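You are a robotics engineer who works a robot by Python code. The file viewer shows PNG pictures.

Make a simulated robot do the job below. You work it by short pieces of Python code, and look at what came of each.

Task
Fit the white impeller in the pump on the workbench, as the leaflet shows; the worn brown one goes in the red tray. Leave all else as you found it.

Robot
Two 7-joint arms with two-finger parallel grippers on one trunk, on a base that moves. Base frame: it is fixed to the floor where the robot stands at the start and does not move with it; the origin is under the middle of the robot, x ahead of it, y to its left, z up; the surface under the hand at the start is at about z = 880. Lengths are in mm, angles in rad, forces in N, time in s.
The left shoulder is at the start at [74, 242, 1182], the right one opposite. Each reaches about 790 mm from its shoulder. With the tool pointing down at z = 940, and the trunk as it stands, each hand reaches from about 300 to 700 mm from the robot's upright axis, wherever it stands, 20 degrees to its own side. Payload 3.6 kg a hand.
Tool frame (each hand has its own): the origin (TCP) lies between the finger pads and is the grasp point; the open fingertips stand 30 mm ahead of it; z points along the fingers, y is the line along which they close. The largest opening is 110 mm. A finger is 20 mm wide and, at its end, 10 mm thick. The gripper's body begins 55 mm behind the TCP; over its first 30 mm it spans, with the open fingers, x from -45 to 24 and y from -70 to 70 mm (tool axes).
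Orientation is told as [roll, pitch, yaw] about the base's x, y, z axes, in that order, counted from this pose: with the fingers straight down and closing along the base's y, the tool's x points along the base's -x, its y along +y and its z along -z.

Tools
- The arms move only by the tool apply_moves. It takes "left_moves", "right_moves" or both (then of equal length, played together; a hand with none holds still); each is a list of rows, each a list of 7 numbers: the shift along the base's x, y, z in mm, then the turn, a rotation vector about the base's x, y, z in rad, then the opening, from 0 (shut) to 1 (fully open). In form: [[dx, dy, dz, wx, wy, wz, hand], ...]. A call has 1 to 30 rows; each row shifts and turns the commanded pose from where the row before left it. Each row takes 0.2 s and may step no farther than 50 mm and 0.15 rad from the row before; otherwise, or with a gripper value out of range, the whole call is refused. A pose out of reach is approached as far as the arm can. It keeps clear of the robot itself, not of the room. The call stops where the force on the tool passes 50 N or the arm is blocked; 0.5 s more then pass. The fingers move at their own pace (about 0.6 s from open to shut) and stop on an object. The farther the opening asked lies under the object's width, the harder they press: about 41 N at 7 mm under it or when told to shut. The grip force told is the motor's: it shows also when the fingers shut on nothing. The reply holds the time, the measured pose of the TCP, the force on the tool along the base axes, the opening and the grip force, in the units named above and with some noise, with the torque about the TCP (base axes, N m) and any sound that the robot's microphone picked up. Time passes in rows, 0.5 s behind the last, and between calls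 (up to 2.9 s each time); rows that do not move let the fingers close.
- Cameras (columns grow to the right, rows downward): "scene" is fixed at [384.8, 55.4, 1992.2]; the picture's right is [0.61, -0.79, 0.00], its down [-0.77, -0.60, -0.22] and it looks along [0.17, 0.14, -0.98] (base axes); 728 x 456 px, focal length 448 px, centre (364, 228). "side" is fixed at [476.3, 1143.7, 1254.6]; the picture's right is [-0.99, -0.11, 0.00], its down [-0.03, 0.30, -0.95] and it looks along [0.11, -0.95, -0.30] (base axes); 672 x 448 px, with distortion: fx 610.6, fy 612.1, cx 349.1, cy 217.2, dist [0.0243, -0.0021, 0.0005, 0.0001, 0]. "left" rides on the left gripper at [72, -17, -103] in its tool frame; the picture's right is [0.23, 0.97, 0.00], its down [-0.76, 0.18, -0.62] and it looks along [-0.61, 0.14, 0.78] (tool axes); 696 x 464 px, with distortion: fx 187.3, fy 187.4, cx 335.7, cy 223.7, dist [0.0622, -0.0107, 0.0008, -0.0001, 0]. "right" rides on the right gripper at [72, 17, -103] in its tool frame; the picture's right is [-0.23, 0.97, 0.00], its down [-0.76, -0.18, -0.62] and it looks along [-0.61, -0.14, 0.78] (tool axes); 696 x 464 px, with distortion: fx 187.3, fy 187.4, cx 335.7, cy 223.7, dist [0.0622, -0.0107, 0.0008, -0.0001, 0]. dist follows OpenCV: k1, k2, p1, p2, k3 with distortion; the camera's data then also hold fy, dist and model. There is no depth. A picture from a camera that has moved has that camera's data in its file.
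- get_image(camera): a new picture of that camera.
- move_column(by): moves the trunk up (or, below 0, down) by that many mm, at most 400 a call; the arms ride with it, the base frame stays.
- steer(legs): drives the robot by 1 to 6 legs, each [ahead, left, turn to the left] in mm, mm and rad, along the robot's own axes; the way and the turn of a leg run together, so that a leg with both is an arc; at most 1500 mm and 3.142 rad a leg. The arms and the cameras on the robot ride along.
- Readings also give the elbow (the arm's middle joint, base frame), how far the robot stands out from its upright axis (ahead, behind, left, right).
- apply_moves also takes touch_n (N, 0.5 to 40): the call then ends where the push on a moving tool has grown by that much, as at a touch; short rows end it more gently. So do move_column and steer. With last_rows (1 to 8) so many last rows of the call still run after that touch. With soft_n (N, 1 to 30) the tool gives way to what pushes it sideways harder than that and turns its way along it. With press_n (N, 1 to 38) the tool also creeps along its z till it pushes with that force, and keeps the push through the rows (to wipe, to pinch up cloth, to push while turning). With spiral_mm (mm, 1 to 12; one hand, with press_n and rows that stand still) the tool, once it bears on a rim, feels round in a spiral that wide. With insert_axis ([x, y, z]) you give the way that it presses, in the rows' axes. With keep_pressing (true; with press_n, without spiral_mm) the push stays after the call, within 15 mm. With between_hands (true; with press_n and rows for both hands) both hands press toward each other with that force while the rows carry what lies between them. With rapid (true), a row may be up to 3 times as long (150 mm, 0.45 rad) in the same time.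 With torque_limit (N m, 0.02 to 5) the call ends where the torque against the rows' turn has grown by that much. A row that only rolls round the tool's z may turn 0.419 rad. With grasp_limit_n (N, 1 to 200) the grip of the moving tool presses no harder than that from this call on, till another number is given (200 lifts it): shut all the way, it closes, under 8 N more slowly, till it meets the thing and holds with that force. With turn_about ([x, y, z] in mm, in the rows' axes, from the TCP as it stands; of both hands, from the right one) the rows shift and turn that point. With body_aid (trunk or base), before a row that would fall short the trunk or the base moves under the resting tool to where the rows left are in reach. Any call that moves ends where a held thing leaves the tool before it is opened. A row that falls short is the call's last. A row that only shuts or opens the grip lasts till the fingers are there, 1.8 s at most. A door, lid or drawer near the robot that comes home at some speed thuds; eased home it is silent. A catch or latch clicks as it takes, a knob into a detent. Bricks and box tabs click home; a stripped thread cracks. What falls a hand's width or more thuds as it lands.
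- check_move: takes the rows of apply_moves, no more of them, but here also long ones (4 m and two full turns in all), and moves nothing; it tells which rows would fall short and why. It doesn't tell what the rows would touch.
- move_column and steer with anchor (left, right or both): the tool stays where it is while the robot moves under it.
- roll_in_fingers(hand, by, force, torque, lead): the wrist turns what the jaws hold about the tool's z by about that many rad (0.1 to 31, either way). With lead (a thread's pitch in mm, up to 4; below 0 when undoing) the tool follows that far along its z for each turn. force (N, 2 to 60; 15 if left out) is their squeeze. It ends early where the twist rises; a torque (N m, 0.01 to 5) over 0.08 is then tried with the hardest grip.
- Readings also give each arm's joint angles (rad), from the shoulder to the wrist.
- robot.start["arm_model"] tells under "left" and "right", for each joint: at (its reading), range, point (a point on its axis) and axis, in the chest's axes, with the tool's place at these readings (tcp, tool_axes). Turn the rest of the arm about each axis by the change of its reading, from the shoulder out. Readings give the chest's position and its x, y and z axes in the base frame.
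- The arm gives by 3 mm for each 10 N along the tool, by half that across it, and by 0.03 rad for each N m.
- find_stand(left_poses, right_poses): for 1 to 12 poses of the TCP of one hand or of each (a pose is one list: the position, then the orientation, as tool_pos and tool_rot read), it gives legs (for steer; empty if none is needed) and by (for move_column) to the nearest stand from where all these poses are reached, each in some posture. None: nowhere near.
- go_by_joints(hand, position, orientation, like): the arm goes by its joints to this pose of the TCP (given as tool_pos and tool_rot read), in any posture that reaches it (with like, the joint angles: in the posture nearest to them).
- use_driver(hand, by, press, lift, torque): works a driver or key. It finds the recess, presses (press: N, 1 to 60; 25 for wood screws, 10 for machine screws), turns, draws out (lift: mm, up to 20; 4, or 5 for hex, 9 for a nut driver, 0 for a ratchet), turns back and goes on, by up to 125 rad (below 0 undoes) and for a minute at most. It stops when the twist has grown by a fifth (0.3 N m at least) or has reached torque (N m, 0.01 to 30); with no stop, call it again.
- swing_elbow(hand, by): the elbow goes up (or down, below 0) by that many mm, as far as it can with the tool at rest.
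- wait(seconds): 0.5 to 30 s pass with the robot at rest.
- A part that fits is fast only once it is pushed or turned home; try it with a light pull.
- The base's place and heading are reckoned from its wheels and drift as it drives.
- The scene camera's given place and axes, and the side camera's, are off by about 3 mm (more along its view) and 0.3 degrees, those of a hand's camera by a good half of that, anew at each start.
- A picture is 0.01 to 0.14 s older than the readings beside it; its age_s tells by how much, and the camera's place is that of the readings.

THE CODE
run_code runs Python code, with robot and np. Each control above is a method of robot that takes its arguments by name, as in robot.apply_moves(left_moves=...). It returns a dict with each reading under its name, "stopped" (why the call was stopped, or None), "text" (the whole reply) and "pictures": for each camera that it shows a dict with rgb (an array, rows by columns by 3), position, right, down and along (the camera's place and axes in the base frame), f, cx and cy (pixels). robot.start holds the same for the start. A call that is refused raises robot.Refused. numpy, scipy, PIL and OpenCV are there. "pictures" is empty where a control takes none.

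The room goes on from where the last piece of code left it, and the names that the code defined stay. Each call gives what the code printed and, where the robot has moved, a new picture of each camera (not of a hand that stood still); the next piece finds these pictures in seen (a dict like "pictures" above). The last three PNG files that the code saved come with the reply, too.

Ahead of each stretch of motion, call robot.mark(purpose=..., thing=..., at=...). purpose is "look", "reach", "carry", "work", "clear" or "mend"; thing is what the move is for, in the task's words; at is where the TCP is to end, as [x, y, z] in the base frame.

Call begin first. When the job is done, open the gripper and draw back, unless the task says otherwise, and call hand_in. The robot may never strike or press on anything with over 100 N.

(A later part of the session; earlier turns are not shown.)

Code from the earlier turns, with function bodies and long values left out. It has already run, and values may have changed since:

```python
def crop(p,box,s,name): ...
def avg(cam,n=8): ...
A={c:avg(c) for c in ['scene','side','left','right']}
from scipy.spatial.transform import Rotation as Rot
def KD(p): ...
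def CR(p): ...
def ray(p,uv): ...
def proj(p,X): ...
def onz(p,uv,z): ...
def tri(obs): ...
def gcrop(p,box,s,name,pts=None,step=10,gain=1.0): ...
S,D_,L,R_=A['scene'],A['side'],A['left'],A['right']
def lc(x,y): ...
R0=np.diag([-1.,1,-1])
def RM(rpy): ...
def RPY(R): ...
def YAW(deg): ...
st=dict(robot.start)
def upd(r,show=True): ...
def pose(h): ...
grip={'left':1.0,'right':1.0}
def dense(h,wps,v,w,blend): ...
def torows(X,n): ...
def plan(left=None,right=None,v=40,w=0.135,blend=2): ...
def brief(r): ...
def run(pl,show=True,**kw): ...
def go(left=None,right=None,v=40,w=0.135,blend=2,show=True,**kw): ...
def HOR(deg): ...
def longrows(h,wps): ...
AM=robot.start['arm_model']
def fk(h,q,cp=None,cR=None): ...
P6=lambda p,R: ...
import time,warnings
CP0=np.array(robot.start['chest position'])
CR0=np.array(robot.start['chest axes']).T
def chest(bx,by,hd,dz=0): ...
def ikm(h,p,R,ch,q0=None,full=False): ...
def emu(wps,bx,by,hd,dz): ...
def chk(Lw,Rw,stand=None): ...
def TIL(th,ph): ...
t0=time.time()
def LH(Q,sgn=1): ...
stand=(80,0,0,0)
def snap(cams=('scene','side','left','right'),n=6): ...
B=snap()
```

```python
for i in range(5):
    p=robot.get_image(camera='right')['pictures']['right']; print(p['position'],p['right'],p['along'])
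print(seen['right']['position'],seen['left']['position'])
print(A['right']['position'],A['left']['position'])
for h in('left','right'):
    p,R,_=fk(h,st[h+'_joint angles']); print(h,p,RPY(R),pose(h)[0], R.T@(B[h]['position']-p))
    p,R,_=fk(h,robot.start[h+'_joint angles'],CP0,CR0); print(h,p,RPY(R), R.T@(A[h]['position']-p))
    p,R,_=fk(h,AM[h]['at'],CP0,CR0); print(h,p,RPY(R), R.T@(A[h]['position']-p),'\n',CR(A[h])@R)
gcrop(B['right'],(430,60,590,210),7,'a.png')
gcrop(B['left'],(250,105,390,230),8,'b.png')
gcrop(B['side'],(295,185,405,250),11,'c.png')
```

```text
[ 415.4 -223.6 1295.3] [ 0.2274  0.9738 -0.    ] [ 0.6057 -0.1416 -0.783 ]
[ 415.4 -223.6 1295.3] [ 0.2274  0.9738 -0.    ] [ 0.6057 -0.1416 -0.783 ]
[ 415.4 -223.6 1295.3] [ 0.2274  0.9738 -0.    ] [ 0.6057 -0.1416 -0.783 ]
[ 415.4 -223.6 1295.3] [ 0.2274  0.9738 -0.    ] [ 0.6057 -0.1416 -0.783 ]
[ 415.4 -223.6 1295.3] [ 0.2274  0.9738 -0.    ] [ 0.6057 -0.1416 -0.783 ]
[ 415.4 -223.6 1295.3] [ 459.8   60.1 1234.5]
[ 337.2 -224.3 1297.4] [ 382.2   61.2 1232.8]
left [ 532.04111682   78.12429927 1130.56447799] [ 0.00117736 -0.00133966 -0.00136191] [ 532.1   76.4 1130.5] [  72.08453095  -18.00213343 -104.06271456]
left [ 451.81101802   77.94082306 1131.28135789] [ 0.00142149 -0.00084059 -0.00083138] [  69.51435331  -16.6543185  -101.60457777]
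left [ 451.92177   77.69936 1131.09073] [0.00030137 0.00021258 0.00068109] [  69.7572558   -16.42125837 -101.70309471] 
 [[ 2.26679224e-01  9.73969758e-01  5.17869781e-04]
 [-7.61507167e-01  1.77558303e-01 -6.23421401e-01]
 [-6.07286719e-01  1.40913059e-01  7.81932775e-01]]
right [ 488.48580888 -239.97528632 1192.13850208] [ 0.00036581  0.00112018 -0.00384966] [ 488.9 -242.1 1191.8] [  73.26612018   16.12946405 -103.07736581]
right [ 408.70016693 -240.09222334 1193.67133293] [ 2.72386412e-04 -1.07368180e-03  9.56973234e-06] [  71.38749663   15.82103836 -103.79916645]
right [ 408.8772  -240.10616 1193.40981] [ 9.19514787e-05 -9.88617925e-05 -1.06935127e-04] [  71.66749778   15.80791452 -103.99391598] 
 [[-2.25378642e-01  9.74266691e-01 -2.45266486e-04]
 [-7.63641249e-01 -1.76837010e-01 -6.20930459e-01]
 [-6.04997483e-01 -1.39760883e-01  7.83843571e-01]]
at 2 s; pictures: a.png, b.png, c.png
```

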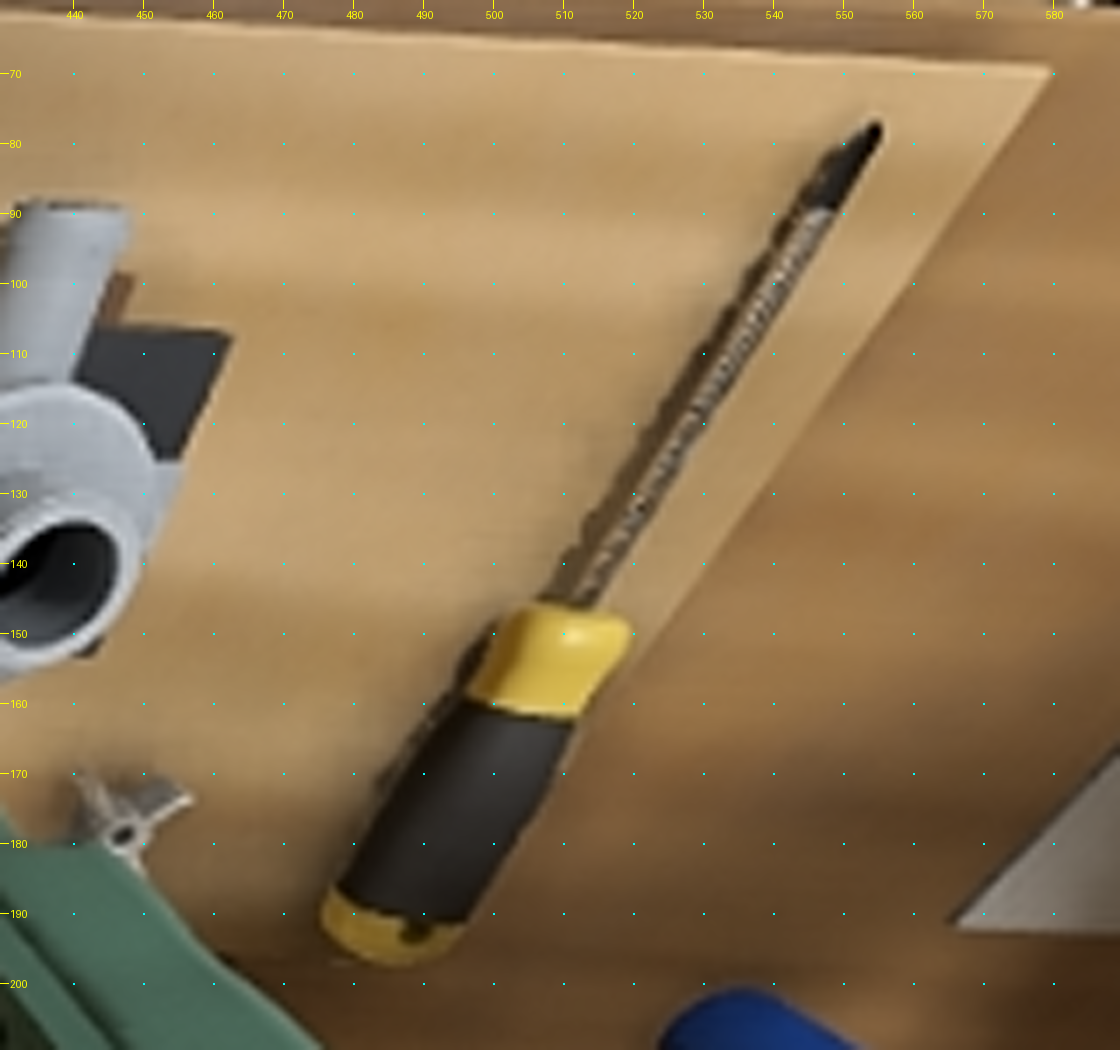

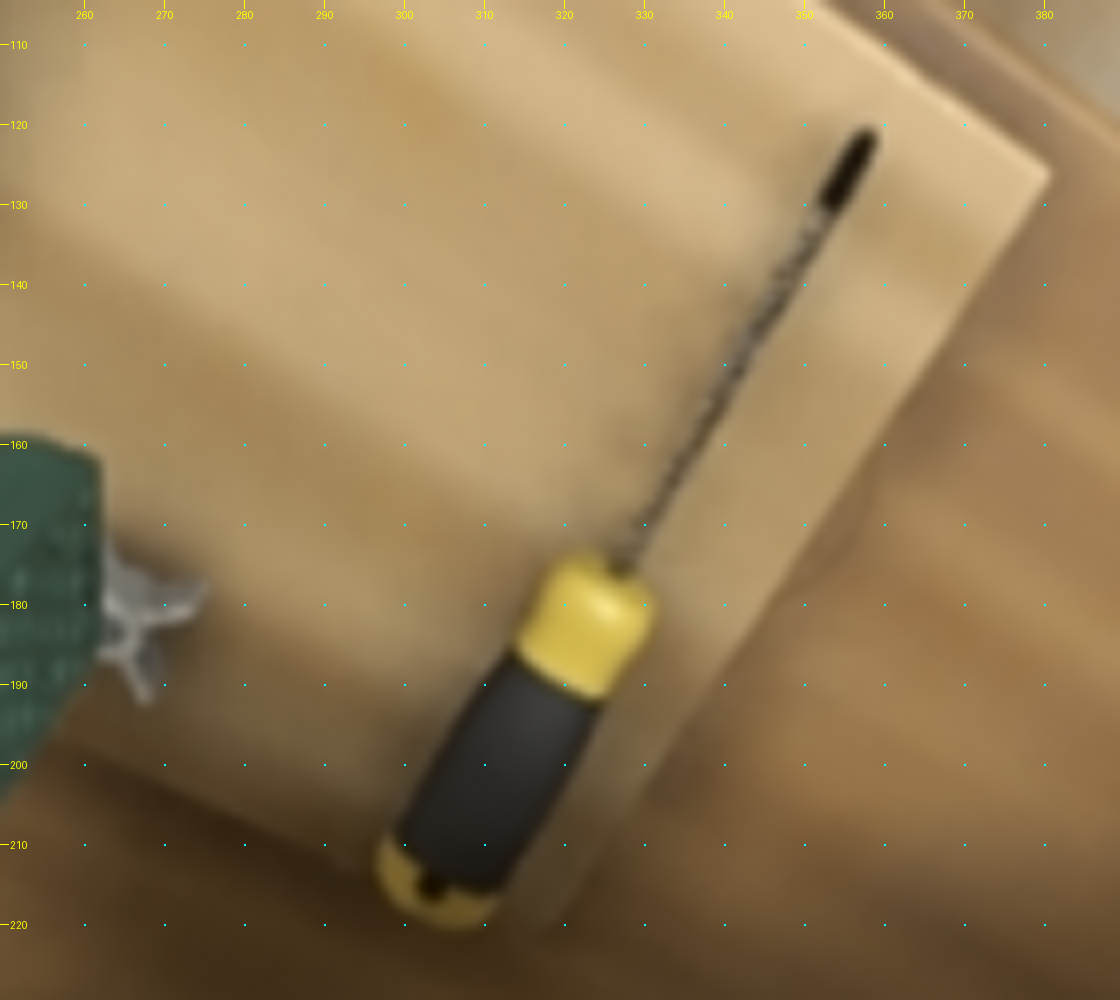

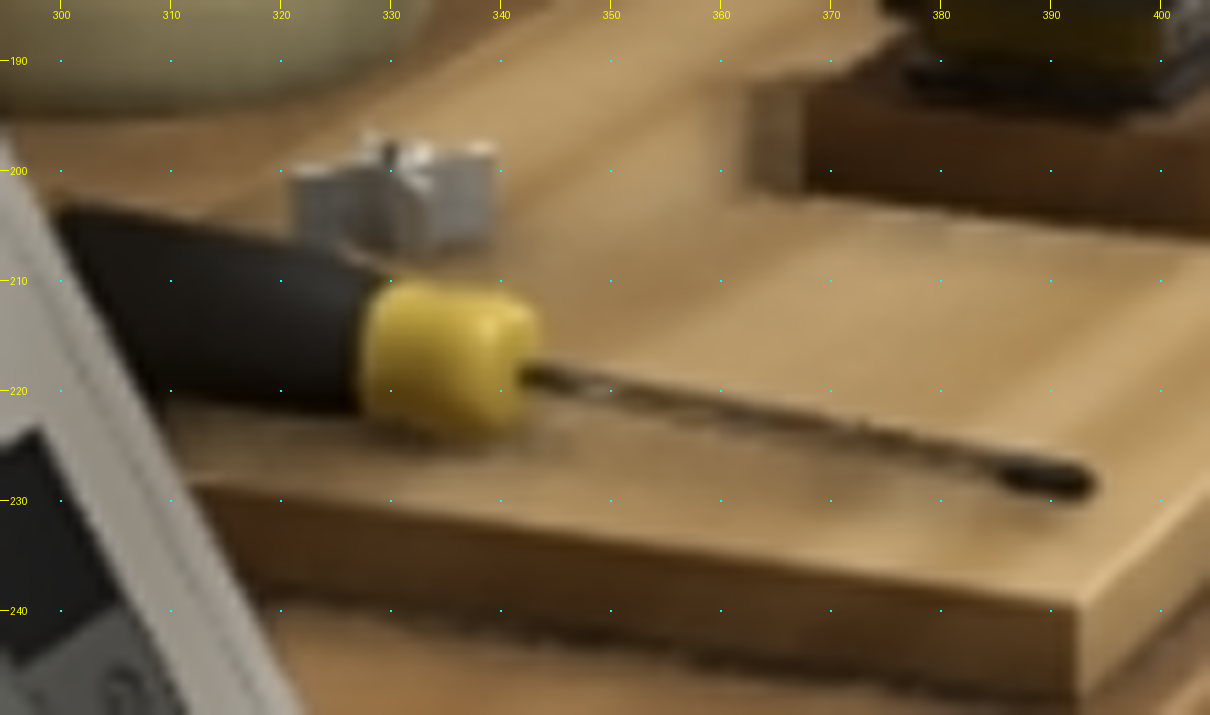

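```python
gcrop(B['right'],(320,80,470,170),8,'a.png')
gcrop(B['left'],(100,5,260,150),7,'b.png')
gcrop(B['scene'],(360,235,420,295),12,'c.png')
print('tip',tri([(B['right'],(555,77)),(B['left'],(358.3,120.5)),(R_,(532.5,131)),(L,(344.2,169))]))
print('collar',tri([(B['right'],(512.5,147)),(B['left'],(326.7,176)),(S,(412.5,250.5)),(R_,(498.5,183.5)),(L,(318.5,211))]))
print('hang',tri([(B['right'],(488.7,192.6)),(B['left'],(303.4,215)),(S,(443.8,230))]))
print('corner',tri([(B['right'],(580,69.3)),(B['left'],(381.2,126.2)),(R_,(554,124.3)),(L,(364,172.2))]))
print('imp',tri([(B['right'],(447,178.8)),(S,(459,266)),(L,(262.5,216.6))]))
for p,uv in[(B['right'],(484,195)),(B['left'],(303,218.7)),(S,(447.5,227))]: print(onz(p,uv,914))
```

```text
tip (array([508.8, 106.8, 906.6]), [0.3, 0.6, 0.1, 0.6])
collar (array([606.4,  77.2, 911.2]), [0.7, 1.2, 0.6, 0.2, 0.6])
hang (array([689.4,  47.4, 929.6]), [0.4, 0.8, 0.5])
corner (array([509.5, 145.8, 898.3]), [0.2, 0.8, 0.3, 1.0])
imp (array([643.5, -33.6, 916.8]), [0.3, 0.3, 0.3])
[705.71069748  51.21469642 914.        ]
[710.15755956  46.63978641 914.        ]
[706.14572947  44.69146784 914.        ]
at 2 s; pictures: a.png, b.png, c.png
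```

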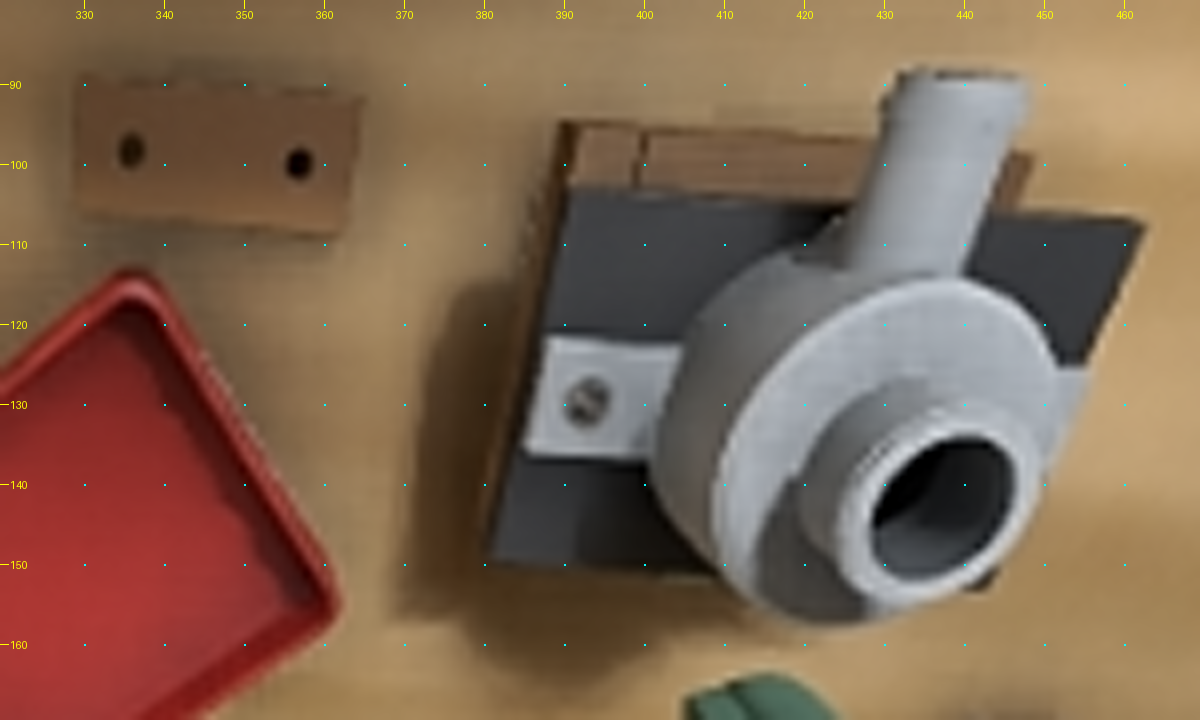

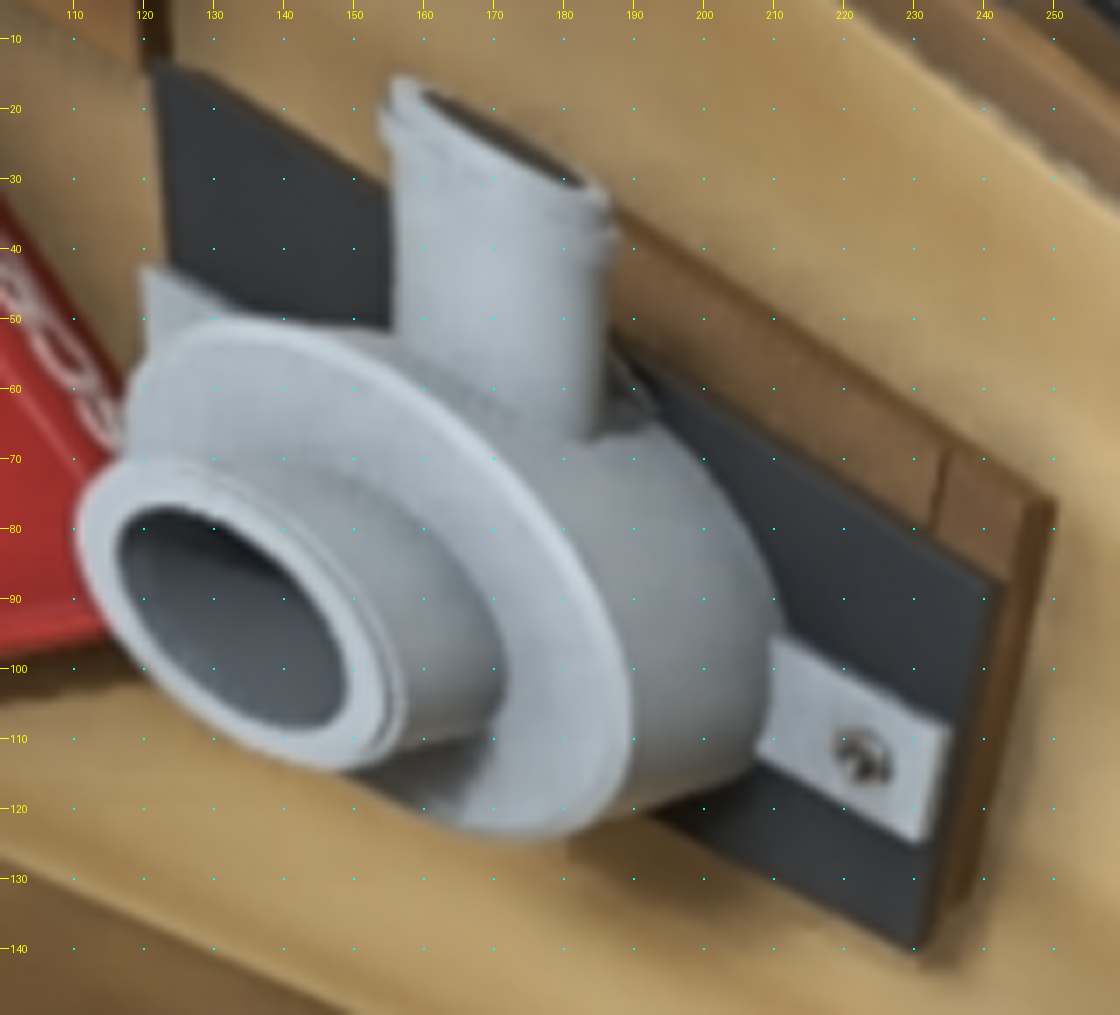

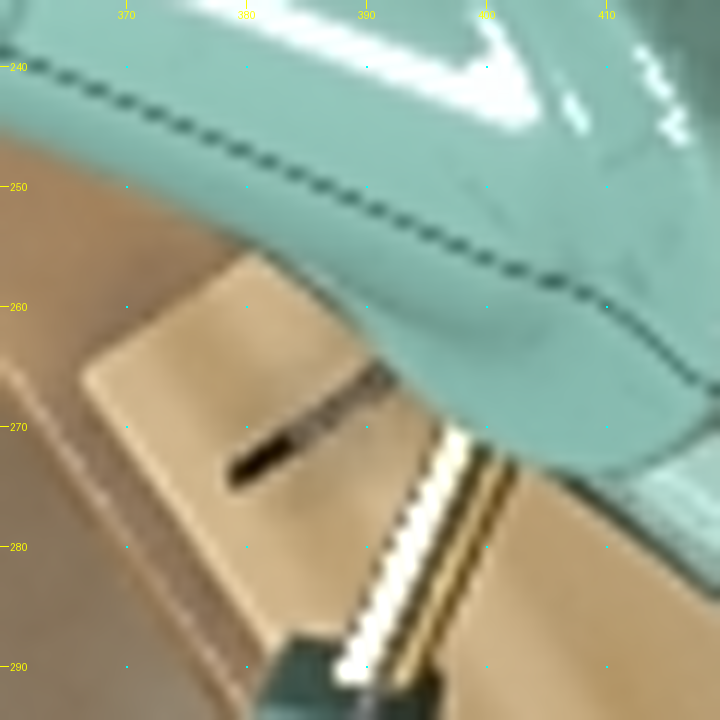

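```python
cmd={'left':[np.array([531.7,77.2,1131.]),YAW(-.05)],'right':[np.array([488.5,-241.,1192.3]),YAW(-.05)]}
def mpose(h): return np.array(st[h+'_tool_pos'],float),RM(st[h+'_tool_rot'])
def pose(h): return cmd[h][0].copy(),cmd[h][1].copy()
LOG=[]
def brief(r,hs=('left','right')):
    print('t',r.get('time'),'stopped:',r['stopped'])
    for h in hs:
        p,R=mpose(h)
        print(' ',h,r[h+'_tool_pos'],r[h+'_tool_rot'],'dcmd',(p-cmd[h][0]).round(1),Rot.from_matrix(R@cmd[h][1].T).as_rotvec().round(3),'F',r[h+'_ft_force'],'T',r[h+'_torque'],'open',r[h+'_opening'],r[h+'_grip_force'],'q',r[h+'_joint angles'])
    for l in r['text'].split('\n'):
        if not l.startswith(tuple(a+'_'+b+':' for a in('left','right') for b in('tool_pos','tool_rot','ft_force','torque','opening','grip_force','joint angles','elbow'))+('time:','trunk travel','robot x','stands out','chest ')): print('  >',l)
def run(pl,show=True,**kw):
    n=len(next(iter(pl.values())))
    for i in range(0,n,30):
        r=robot.apply_moves(**{k:v[i:i+30] for k,v in pl.items()},**kw); upd(r,False)
        for k,v in pl.items():
            h=k[:-6]; grip[h]=v[i:i+30][-1][6]
            for row in v[i:i+30]:
                cmd[h][0]=cmd[h][0]+row[:3]; cmd[h][1]=Rot.from_rotvec(row[3:6]).as_matrix()@cmd[h][1]
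        if r['stopped']: break
    LOG.append({h:(pose(h),mpose(h)) for h in cmd})
    if show: brief(r)
    return r
def resync(h): cmd[h]=list(mpose(h))
def ck(pl):
    t=robot.check_move(**{k:v[:30] for k,v in pl.items()})['text']; print(len(next(iter(pl.values()))),t); return t.startswith('every')
sd_dir=np.array([np.cos(np.radians(-17.2)),np.sin(np.radians(-17.2)),0])
G=np.array([606.4,77.0,930.5])+19*sd_dir
QH=TIL(62,62); QL=LH(QH)
pl=plan(left=[([560,250,1235],QL,.5)],right=[([565,-70,1130],YAW(-10),.75),(G+[0,0,100],YAW(-17.2),.55),(G+[0,0,45],None,.5)])
if ck(pl):
    robot.mark(purpose='reach',thing='screwdriver',at=list(map(float,G)))
    r=run(pl); C=snap()
```

```text
13 left hand would fall short: row 8, 9, 10, 11, 12 (row 8: joint 5 at its end (1 is at the shoulder); short by 15.0 mm and 0.052 rad; another posture of the arm reaches the last pose; with body_aid the robot looks for a place from which the rows are in reach)
at 2 s; pictures: scene, side
```

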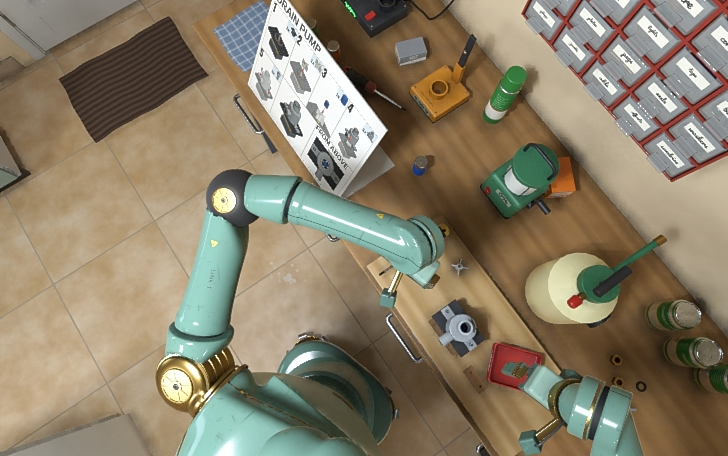

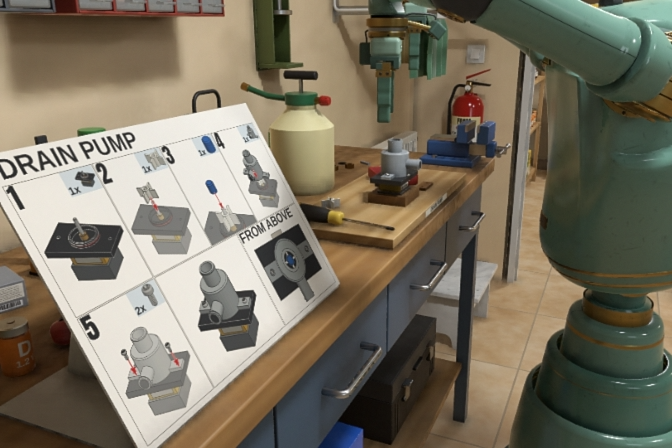

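```python
for park in [([530,240,1170],YAW(-25)),([560,240,1200],YAW(-25))]:
 for Hp in ([590,90,1075.],[600,60,1100.]):
  Hp=np.array(Hp)
  for th,ph in ((62,62),(65,72),(70,62)):
    Q=TIL(th,ph); QL=LH(Q); a=Q[:,0]
    Lw=[park]*5+[(Hp-a*135,QL),(Hp-a*50,QL),(Hp-a*50,QL),(Hp-a*50,QL),([531,-64,1130],YAW(-45))]
    rp=([500,-330,1080],YAW(-30))
    Rw=[([565,-70,1130],YAW(-10)),([620,73,1020],YAW(-17.5)),([620,73,931],YAW(-17.5)),([620,73,1000],YAW(-17.5))]+[(Hp-18*Q[:,2],Q)]*3+[(Hp-70*Q[:,2],Q)]+[rp]*2
    ch=(np.array(st['chest position']),np.array(st['chest axes']).T)
    m,q=ikm('right',Hp-18*Q[:,2],Q,ch,full=True); m2,q2=ikm('left',Hp-a*135,QL,ch,full=True)
    print(park[0],Hp,th,ph,round(m,2),q.round(2),round(m2,2),'cam',(Hp+Q@[72,17,-121]).round(),'\n  ',chk(Lw,Rw))
```

```text
[530, 240, 1170] [ 590.   90. 1075.] 62 62 0.47 [ 1.76  0.47 -1.64  1.93 -2.39  0.65 -2.53] -0.08 cam [ 509.  -26. 1068.] 
   left hand would fall short: row 6 (row 6: joint 5 at its end; short by 63.0 mm and 0.227 rad; another posture of the arm reaches the last pose)
[530, 240, 1170] [ 590.   90. 1075.] 65 72 0.37 [ 1.51  0.51 -1.46  1.94 -2.49  0.55 -2.63] 0.0 cam [ 517.  -27. 1044.] 
   every row is in reach
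[530, 240, 1170] [ 590.   90. 1075.] 70 62 0.55 [ 2.07  0.4  -2.02  1.86 -2.07  0.18 -2.45] 0.01 cam [ 526.  -36. 1068.] 
   every row is in reach
[530, 240, 1170] [ 600.   60. 1100.] 62 62 0.57 [ 2.01  0.52 -1.86  1.94 -2.22  0.44 -2.43] -0.12 cam [ 519.  -56. 1093.] 
   left hand would fall short: row 6 (row 6: joint 5 at its end; short by 93.0 mm and 0.279 rad; another posture of the arm reaches the last pose)
[530, 240, 1170] [ 600.   60. 1100.] 65 72 0.49 [ 1.73  0.6  -1.64  1.96 -2.37  0.38 -2.51] -0.04 cam [ 527.  -57. 1069.] 
   left hand would fall short: row 6 (row 6: joint 5 at its end; short by 45.0 mm and 0.087 rad; another posture of the arm reaches the last pose)
[530, 240, 1170] [ 600.   60. 1100.] 70 62 -0.04 [ 2.04  0.52 -1.91  1.86 -1.58  0.28 -3.04] -0.01 cam [ 536.  -66. 1093.] 
   right hand would fall short: row 8 (row 8: joint 7 at its end; short by 51.0 mm and 0.017 rad; another posture of the arm reaches the last pose)
[560, 240, 1200] [ 590.   90. 1075.] 62 62 0.47 [ 1.76  0.47 -1.64  1.93 -2.39  0.65 -2.53] -0.08 cam [ 509.  -26. 1068.] 
   left hand would fall short: row 6 (row 6: joint 5 at its end; short by 82.0 mm and 0.367 rad; another posture of the arm reaches the last pose)
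[560, 240, 1200] [ 590.   90. 1075.] 65 72 0.37 [ 1.51  0.51 -1.46  1.94 -2.49  0.55 -2.63] 0.0 cam [ 517.  -27. 1044.] 
   every row is in reach
[560, 240, 1200] [ 590.   90. 1075.] 70 62 0.55 [ 2.07  0.4  -2.02  1.86 -2.07  0.18 -2.45] 0.01 cam [ 526.  -36. 1068.] 
   every row is in reach
[560, 240, 1200] [ 600.   60. 1100.] 62 62 0.57 [ 2.01  0.52 -1.86  1.94 -2.22  0.44 -2.43] -0.12 cam [ 519.  -56. 1093.] 
   left hand would fall short: row 6 (row 6: joint 5 at its end; short by 115.0 mm and 0.401 rad; another posture of the arm reaches the last pose)
[560, 240, 1200] [ 600.   60. 1100.] 65 72 0.49 [ 1.73  0.6  -1.64  1.96 -2.37  0.38 -2.51] -0.04 cam [ 527.  -57. 1069.] 
   left hand would fall short: row 6 (row 6: joint 5 at its end; short by 109.0 mm and 0.209 rad; another posture of the arm reaches the last pose)
[560, 240, 1200] [ 600.   60. 1100.] 70 62 -0.04 [ 2.04  0.52 -1.91  1.86 -1.58  0.28 -3.04] -0.01 cam [ 536.  -66. 1093.] 
   left hand would fall short: row 6 (row 6: joint 5 at its end; short by 92.0 mm and 0.332 rad; another posture of the arm reaches the last pose)
right hand would fall short: row 8 (row 8: joint 7 at its end; short by 51.0 mm and 0.017 rad; another posture of the arm reaches the last pose)
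at 2 s; pictures: scene, side
```

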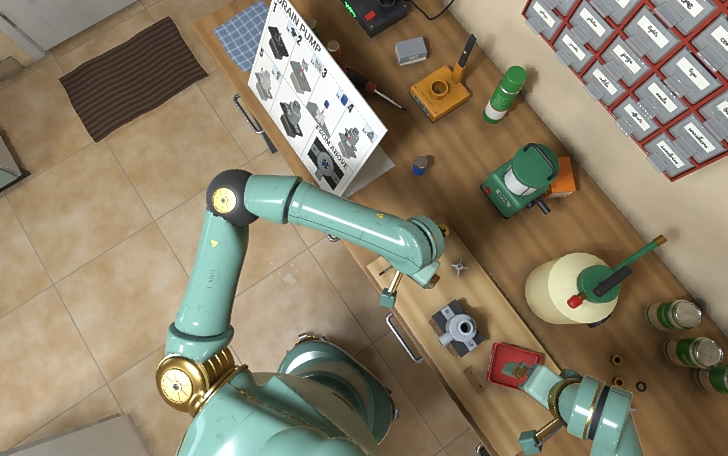

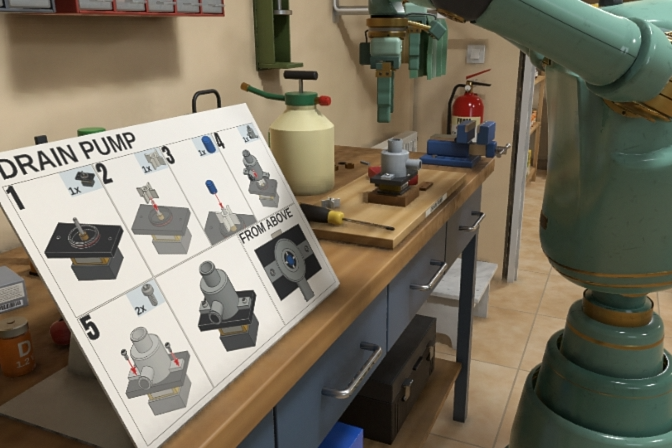

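```python
Hp=np.array([595,105,1055.]); QH=TIL(66,68); QL=LH(QH); a=QH[:,0]
park=([530,245,1160],YAW(-24))
Lw=[park]*5+[(Hp-a*80+50*QL[:,0],QL),(Hp-a*55,QL),(Hp-a*55,QL),(Hp-a*55,QL),([531,-64,1130],YAW(-45))]
Rw=[([565,-70,1130],YAW(-10)),([620,73,1020],YAW(-17.5)),([620,73,931],YAW(-17.5)),([620,73,1000],YAW(-17.5))]+[(Hp-18*QH[:,2],QH)]*3+[(Hp-70*QH[:,2],QH)]+[rp]*2
t=chk(Lw,Rw); print(t)
pl=plan(left=[(*park,.5)],right=[([565,-70,1130],YAW(-10),.75),(G+[0,0,100],YAW(-17.2),.55),(G+[0,0,45],None,.5)])
if ck(pl) and t.startswith('every'):
    robot.mark(purpose='reach',thing='screwdriver',at=list(map(float,G)))
    r=run(pl); C=snap()
```

```text
every row is in reach
13 every row is in reach
t 5.4 stopped: None
  left [530.4, 244.4, 1159.3] [-0.001, -0.002, -0.418] dcmd [ 0.4 -0.6 -0.7] [-0.002 -0.001  0.001] F [0.6, 0.6, 0.2] T [-0.02, 0.0, 0.0] open 55.1 0.1 q [2.171, 0.878, -1.609, 1.831, 2.737, -2.239, 1.372]
  right [623.4, 69.9, 974.7] [0.0, 0.002, -0.301] dcmd [-1.2 -1.5 -0.8] [ 0.001  0.002 -0.001] F [-0.2, -0.7, 0.5] T [-0.01, -0.04, -0.01] open 56.1 0.2 q [1.73, -0.155, -1.658, 0.904, -2.08, 1.82, -2.356]
  > left joints allow a turn about the tool's z of: [4.538, -2.269]
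  > right joints allow a turn about the tool's z of: [5.585, -0.698]
at 5 s; pictures: scene, right, left, side
```

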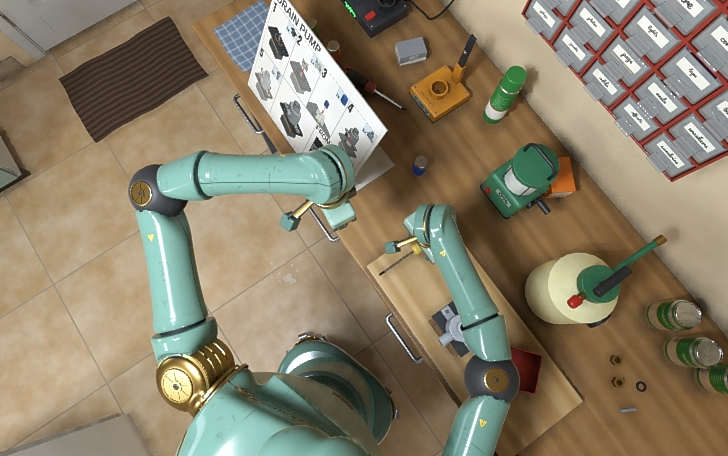

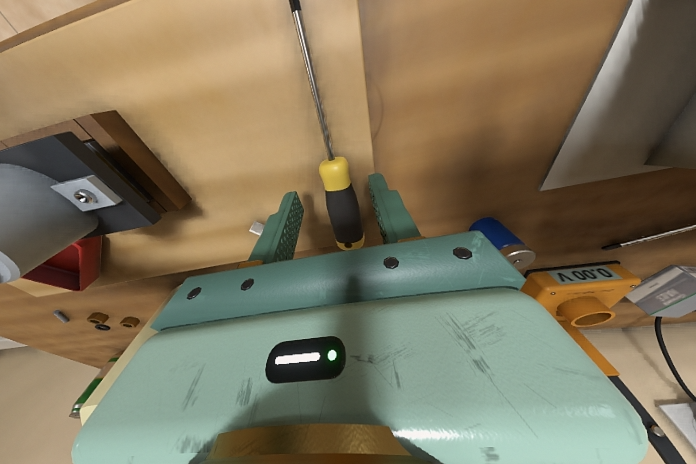

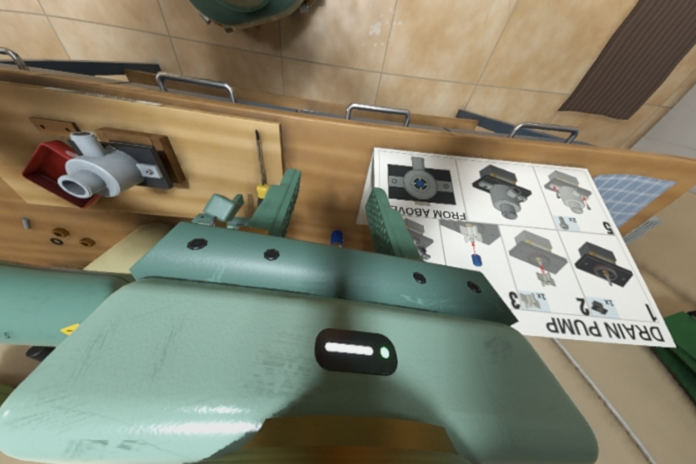

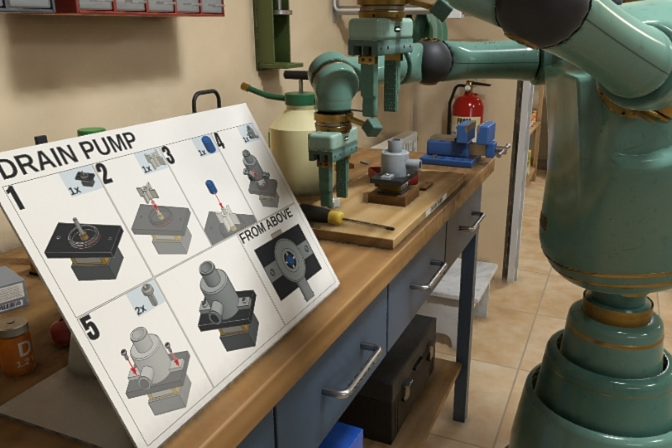

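```python
def tool(h,pts,p=None):
    P_,R=pose(h) if p is None else p['tcp'][h]; return P_+np.atleast_2d(np.array(pts,float))@R.T
p=C['right']; print(p['position'],tool('right',[72,17,-103]), C['left']['position'],tool('left',[72,-17,-103]))
fp=[[x,y,z] for x in(-10,0,10) for y in(-27.5,27.5,-37.5,37.5) for z in(30,0)]
ax=[np.array([606.4,77.0,911.2])+s*(sd_dir+[0,0,.042]) for s in range(-100,106,10)]
gcrop(p,(240,130,430,270),7,'a.png',pts=np.r_[tool('right',fp),ax],gain=1.2)
gcrop(p,(0,100,200,260),6,'b.png')
gcrop(C['side'],(295,110,425,250),8,'c.png',gain=1.3)
```

```text
[ 560.4  107.8 1078.1] [[ 560.79728366  108.91225881 1078.5       ]] [ 455.8  258.7 1261.7] [[ 457.31020412  258.75476552 1263.        ]]
at 5 s; pictures: a.png, b.png, c.png
```

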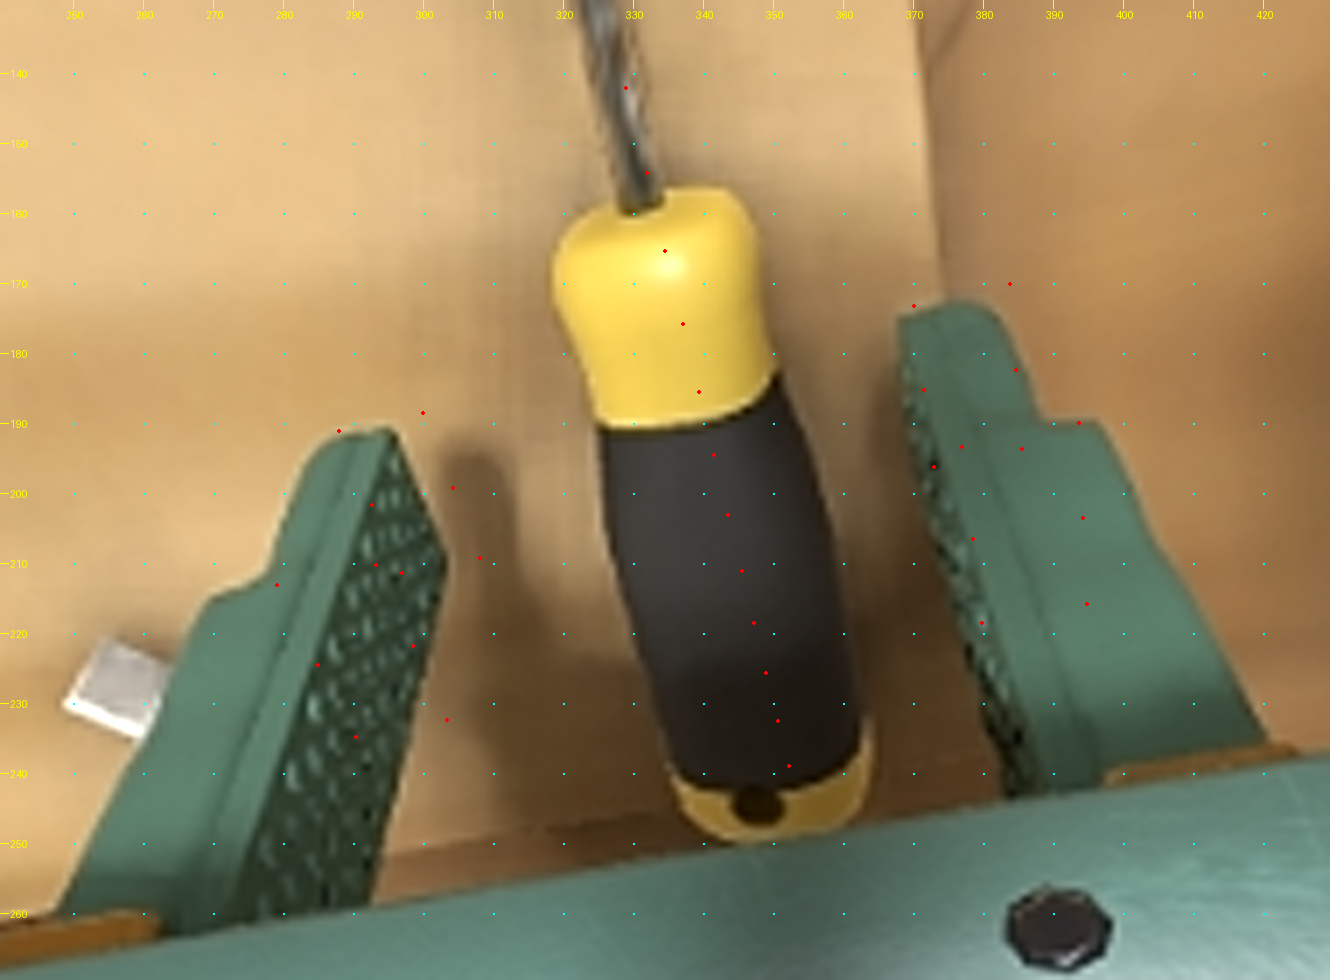

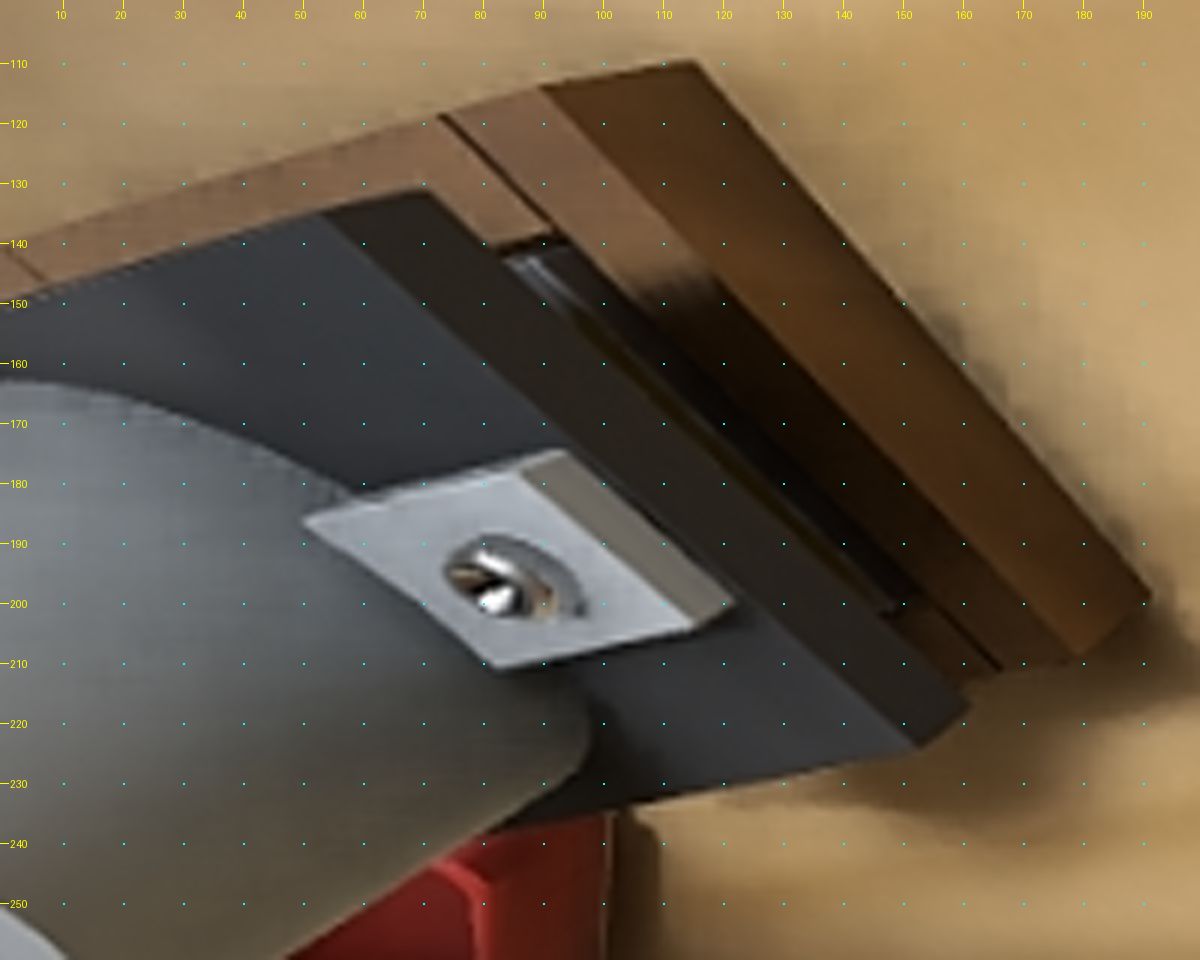

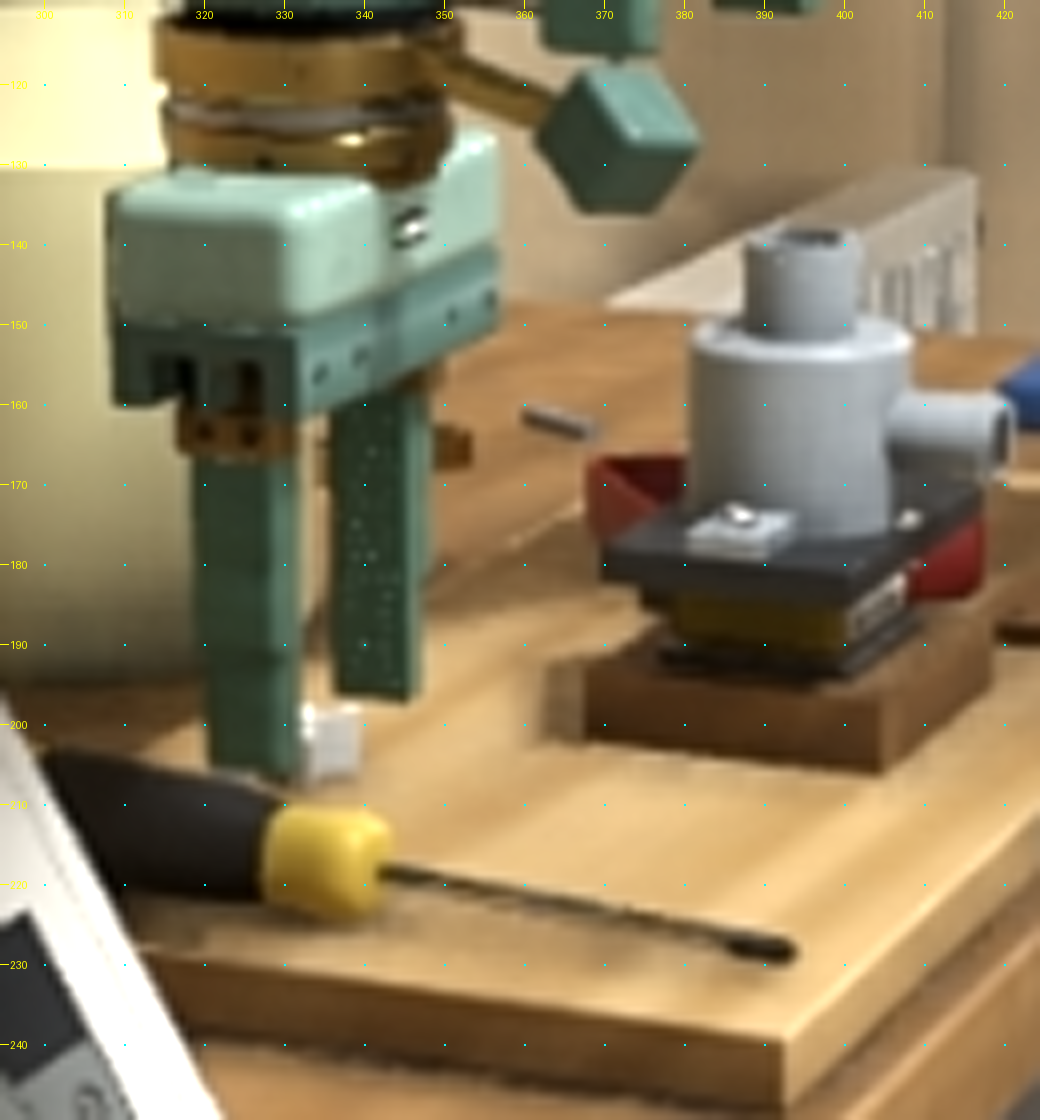

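```python
robot.mark(purpose='reach',thing='screwdriver',at=list(map(float,G)))
G=G+[0,0,1.]
pl=plan(right=[(G,None,.38)],v=18)
pl['right_moves']+=[[0,0,0,0,0,0,0]]*2
r=run(pl); D1=snap(('right','side'))
gcrop(D1['right'],(240,0,430,270),4,'a.png',gain=1.2)
```

```text
t 7.5 stopped: None
  left [530.4, 244.4, 1159.3] [-0.001, -0.002, -0.418] dcmd [ 0.4 -0.6 -0.7] [-0.002 -0.001  0.001] F [0.1, -0.4, 0.0] T [0.0, 0.01, 0.01] open 55.1 0.0 q [2.171, 0.878, -1.609, 1.831, 2.737, -2.239, 1.372]
  right [624.4, 70.7, 932.7] [-0.002, 0.005, -0.3] dcmd [-0.2 -0.7  1.2] [-0.     0.005  0.   ] F [-0.2, 0.0, -0.6] T [-0.02, -0.02, -0.01] open 26.2 41.2 q [1.653, -0.171, -1.682, 0.864, -2.093, 1.749, -2.342]
  > left_mean force: [0.42, -0.13, 0.29]
  > right_mean force: [0.1, 0.26, 0.35]
  > right joints allow a turn about the tool's z of: [5.585, -0.698]
at 8 s; pictures: scene, right, side, a.png
```

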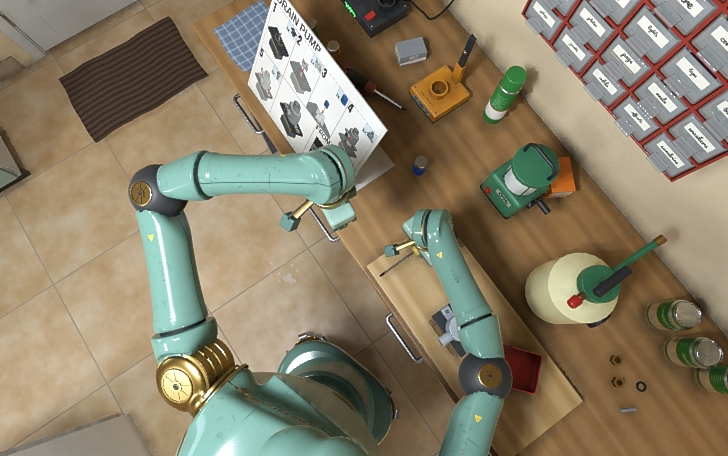

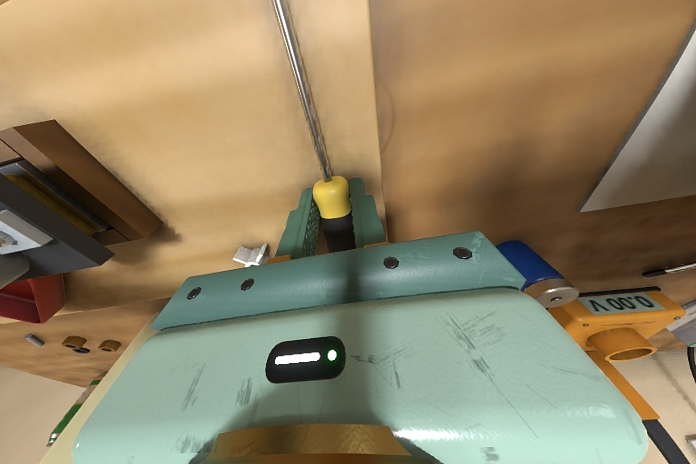

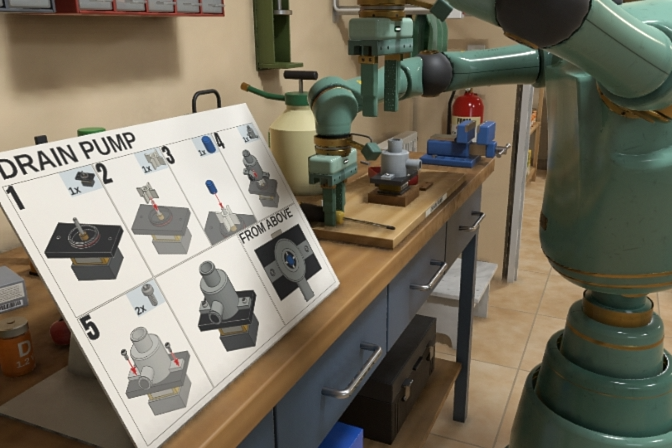

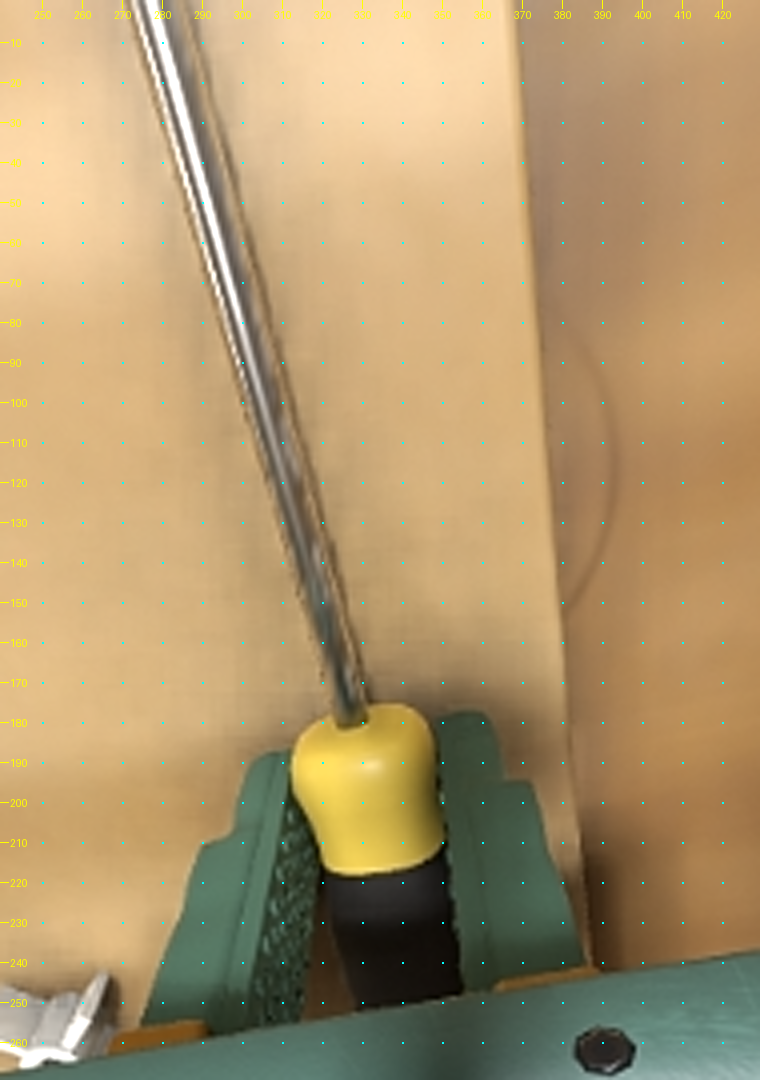

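```python
PH=Hp-19.5*QH[:,2]
pl=plan(right=[(G+[0,0,85],None,0),(PH,QH,0)],v=32,w=.12,blend=3)
def sweep(h,pl,pts):
    p,R=pose(h);o=[]
    for row in pl[h+'_moves']:
        p=p+row[:3];R=Rot.from_rotvec(row[3:6]).as_matrix()@R;o.append((p+np.array(pts,float)@R.T).round().ravel())
    return np.array(o).astype(int)
sw=sweep('right',pl,[[121,0,25],[72,17,-103],[-86,0,17]]); print(sw)
if ck(pl) and sw[:,1].min()>0:
    robot.mark(purpose='carry',thing='screwdriver',at=list(map(float,PH)))
    r=run(pl); E=snap()
```

```text
[[ 509  107  912  561  109 1040  707   46  920]
 [ 509  107  927  561  109 1055  707   46  935]
 [ 509  107  953  561  109 1081  707   46  961]
 [ 508  105  974  557  107 1104  707   48  986]
 [ 506  101  984  550  102 1116  707   53 1004]
 [ 505   94  983  539   94 1117  707   61 1015]
 [ 504   87  978  528   85 1114  705   70 1024]
 [ 505   81  972  519   75 1110  703   78 1034]
 [ 507   75  967  511   65 1105  699   86 1044]
 [ 510   70  962  504   56 1099  695   93 1054]
 [ 515   66  957  500   46 1093  689  100 1064]
 [ 520   62  953  496   36 1086  682  107 1074]
 [ 526   60  949  495   27 1079  674  113 1083]
 [ 533   58  945  495   18 1072  666  118 1093]
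 [ 540   58  943  497    9 1065  656  123 1102]
 [ 549   58  941  500    2 1057  646  126 1110]
 [ 557   60  940  505   -5 1050  636  129 1118]
 [ 566   62  939  511  -10 1043  624  131 1126]
 [ 573   65  940  517  -14 1038  615  132 1131]
 [ 577   67  940  521  -16 1035  609  132 1135]
 [ 579   68  941  522  -16 1034  607  132 1136]]
21 every row is in reach
t 12.1 stopped: None
  left [530.4, 244.3, 1159.3] [-0.001, -0.002, -0.418] dcmd [ 0.4 -0.7 -0.7] [-0.002 -0.001  0.001] F [0.2, -0.4, -0.8] T [0.0, 0.01, 0.02] open 55.1 0.0 q [2.166, 0.878, -1.609, 1.831, 2.731, -2.238, 1.37]
  right [586.5, 88.4, 1062.9] [0.007, -1.187, 1.142] dcmd [-1.1 -0.1  0.6] [ 0.001  0.002 -0.003] F [0.2, 0.1, -0.8] T [-0.03, -0.01, 0.02] open 26.2 41.0 q [1.539, 0.452, -1.513, 1.874, -2.417, 0.564, -2.693]
  > right joints allow a turn about the tool's z of: [6.283, -1.047]
at 12 s; pictures: scene, right, side
```

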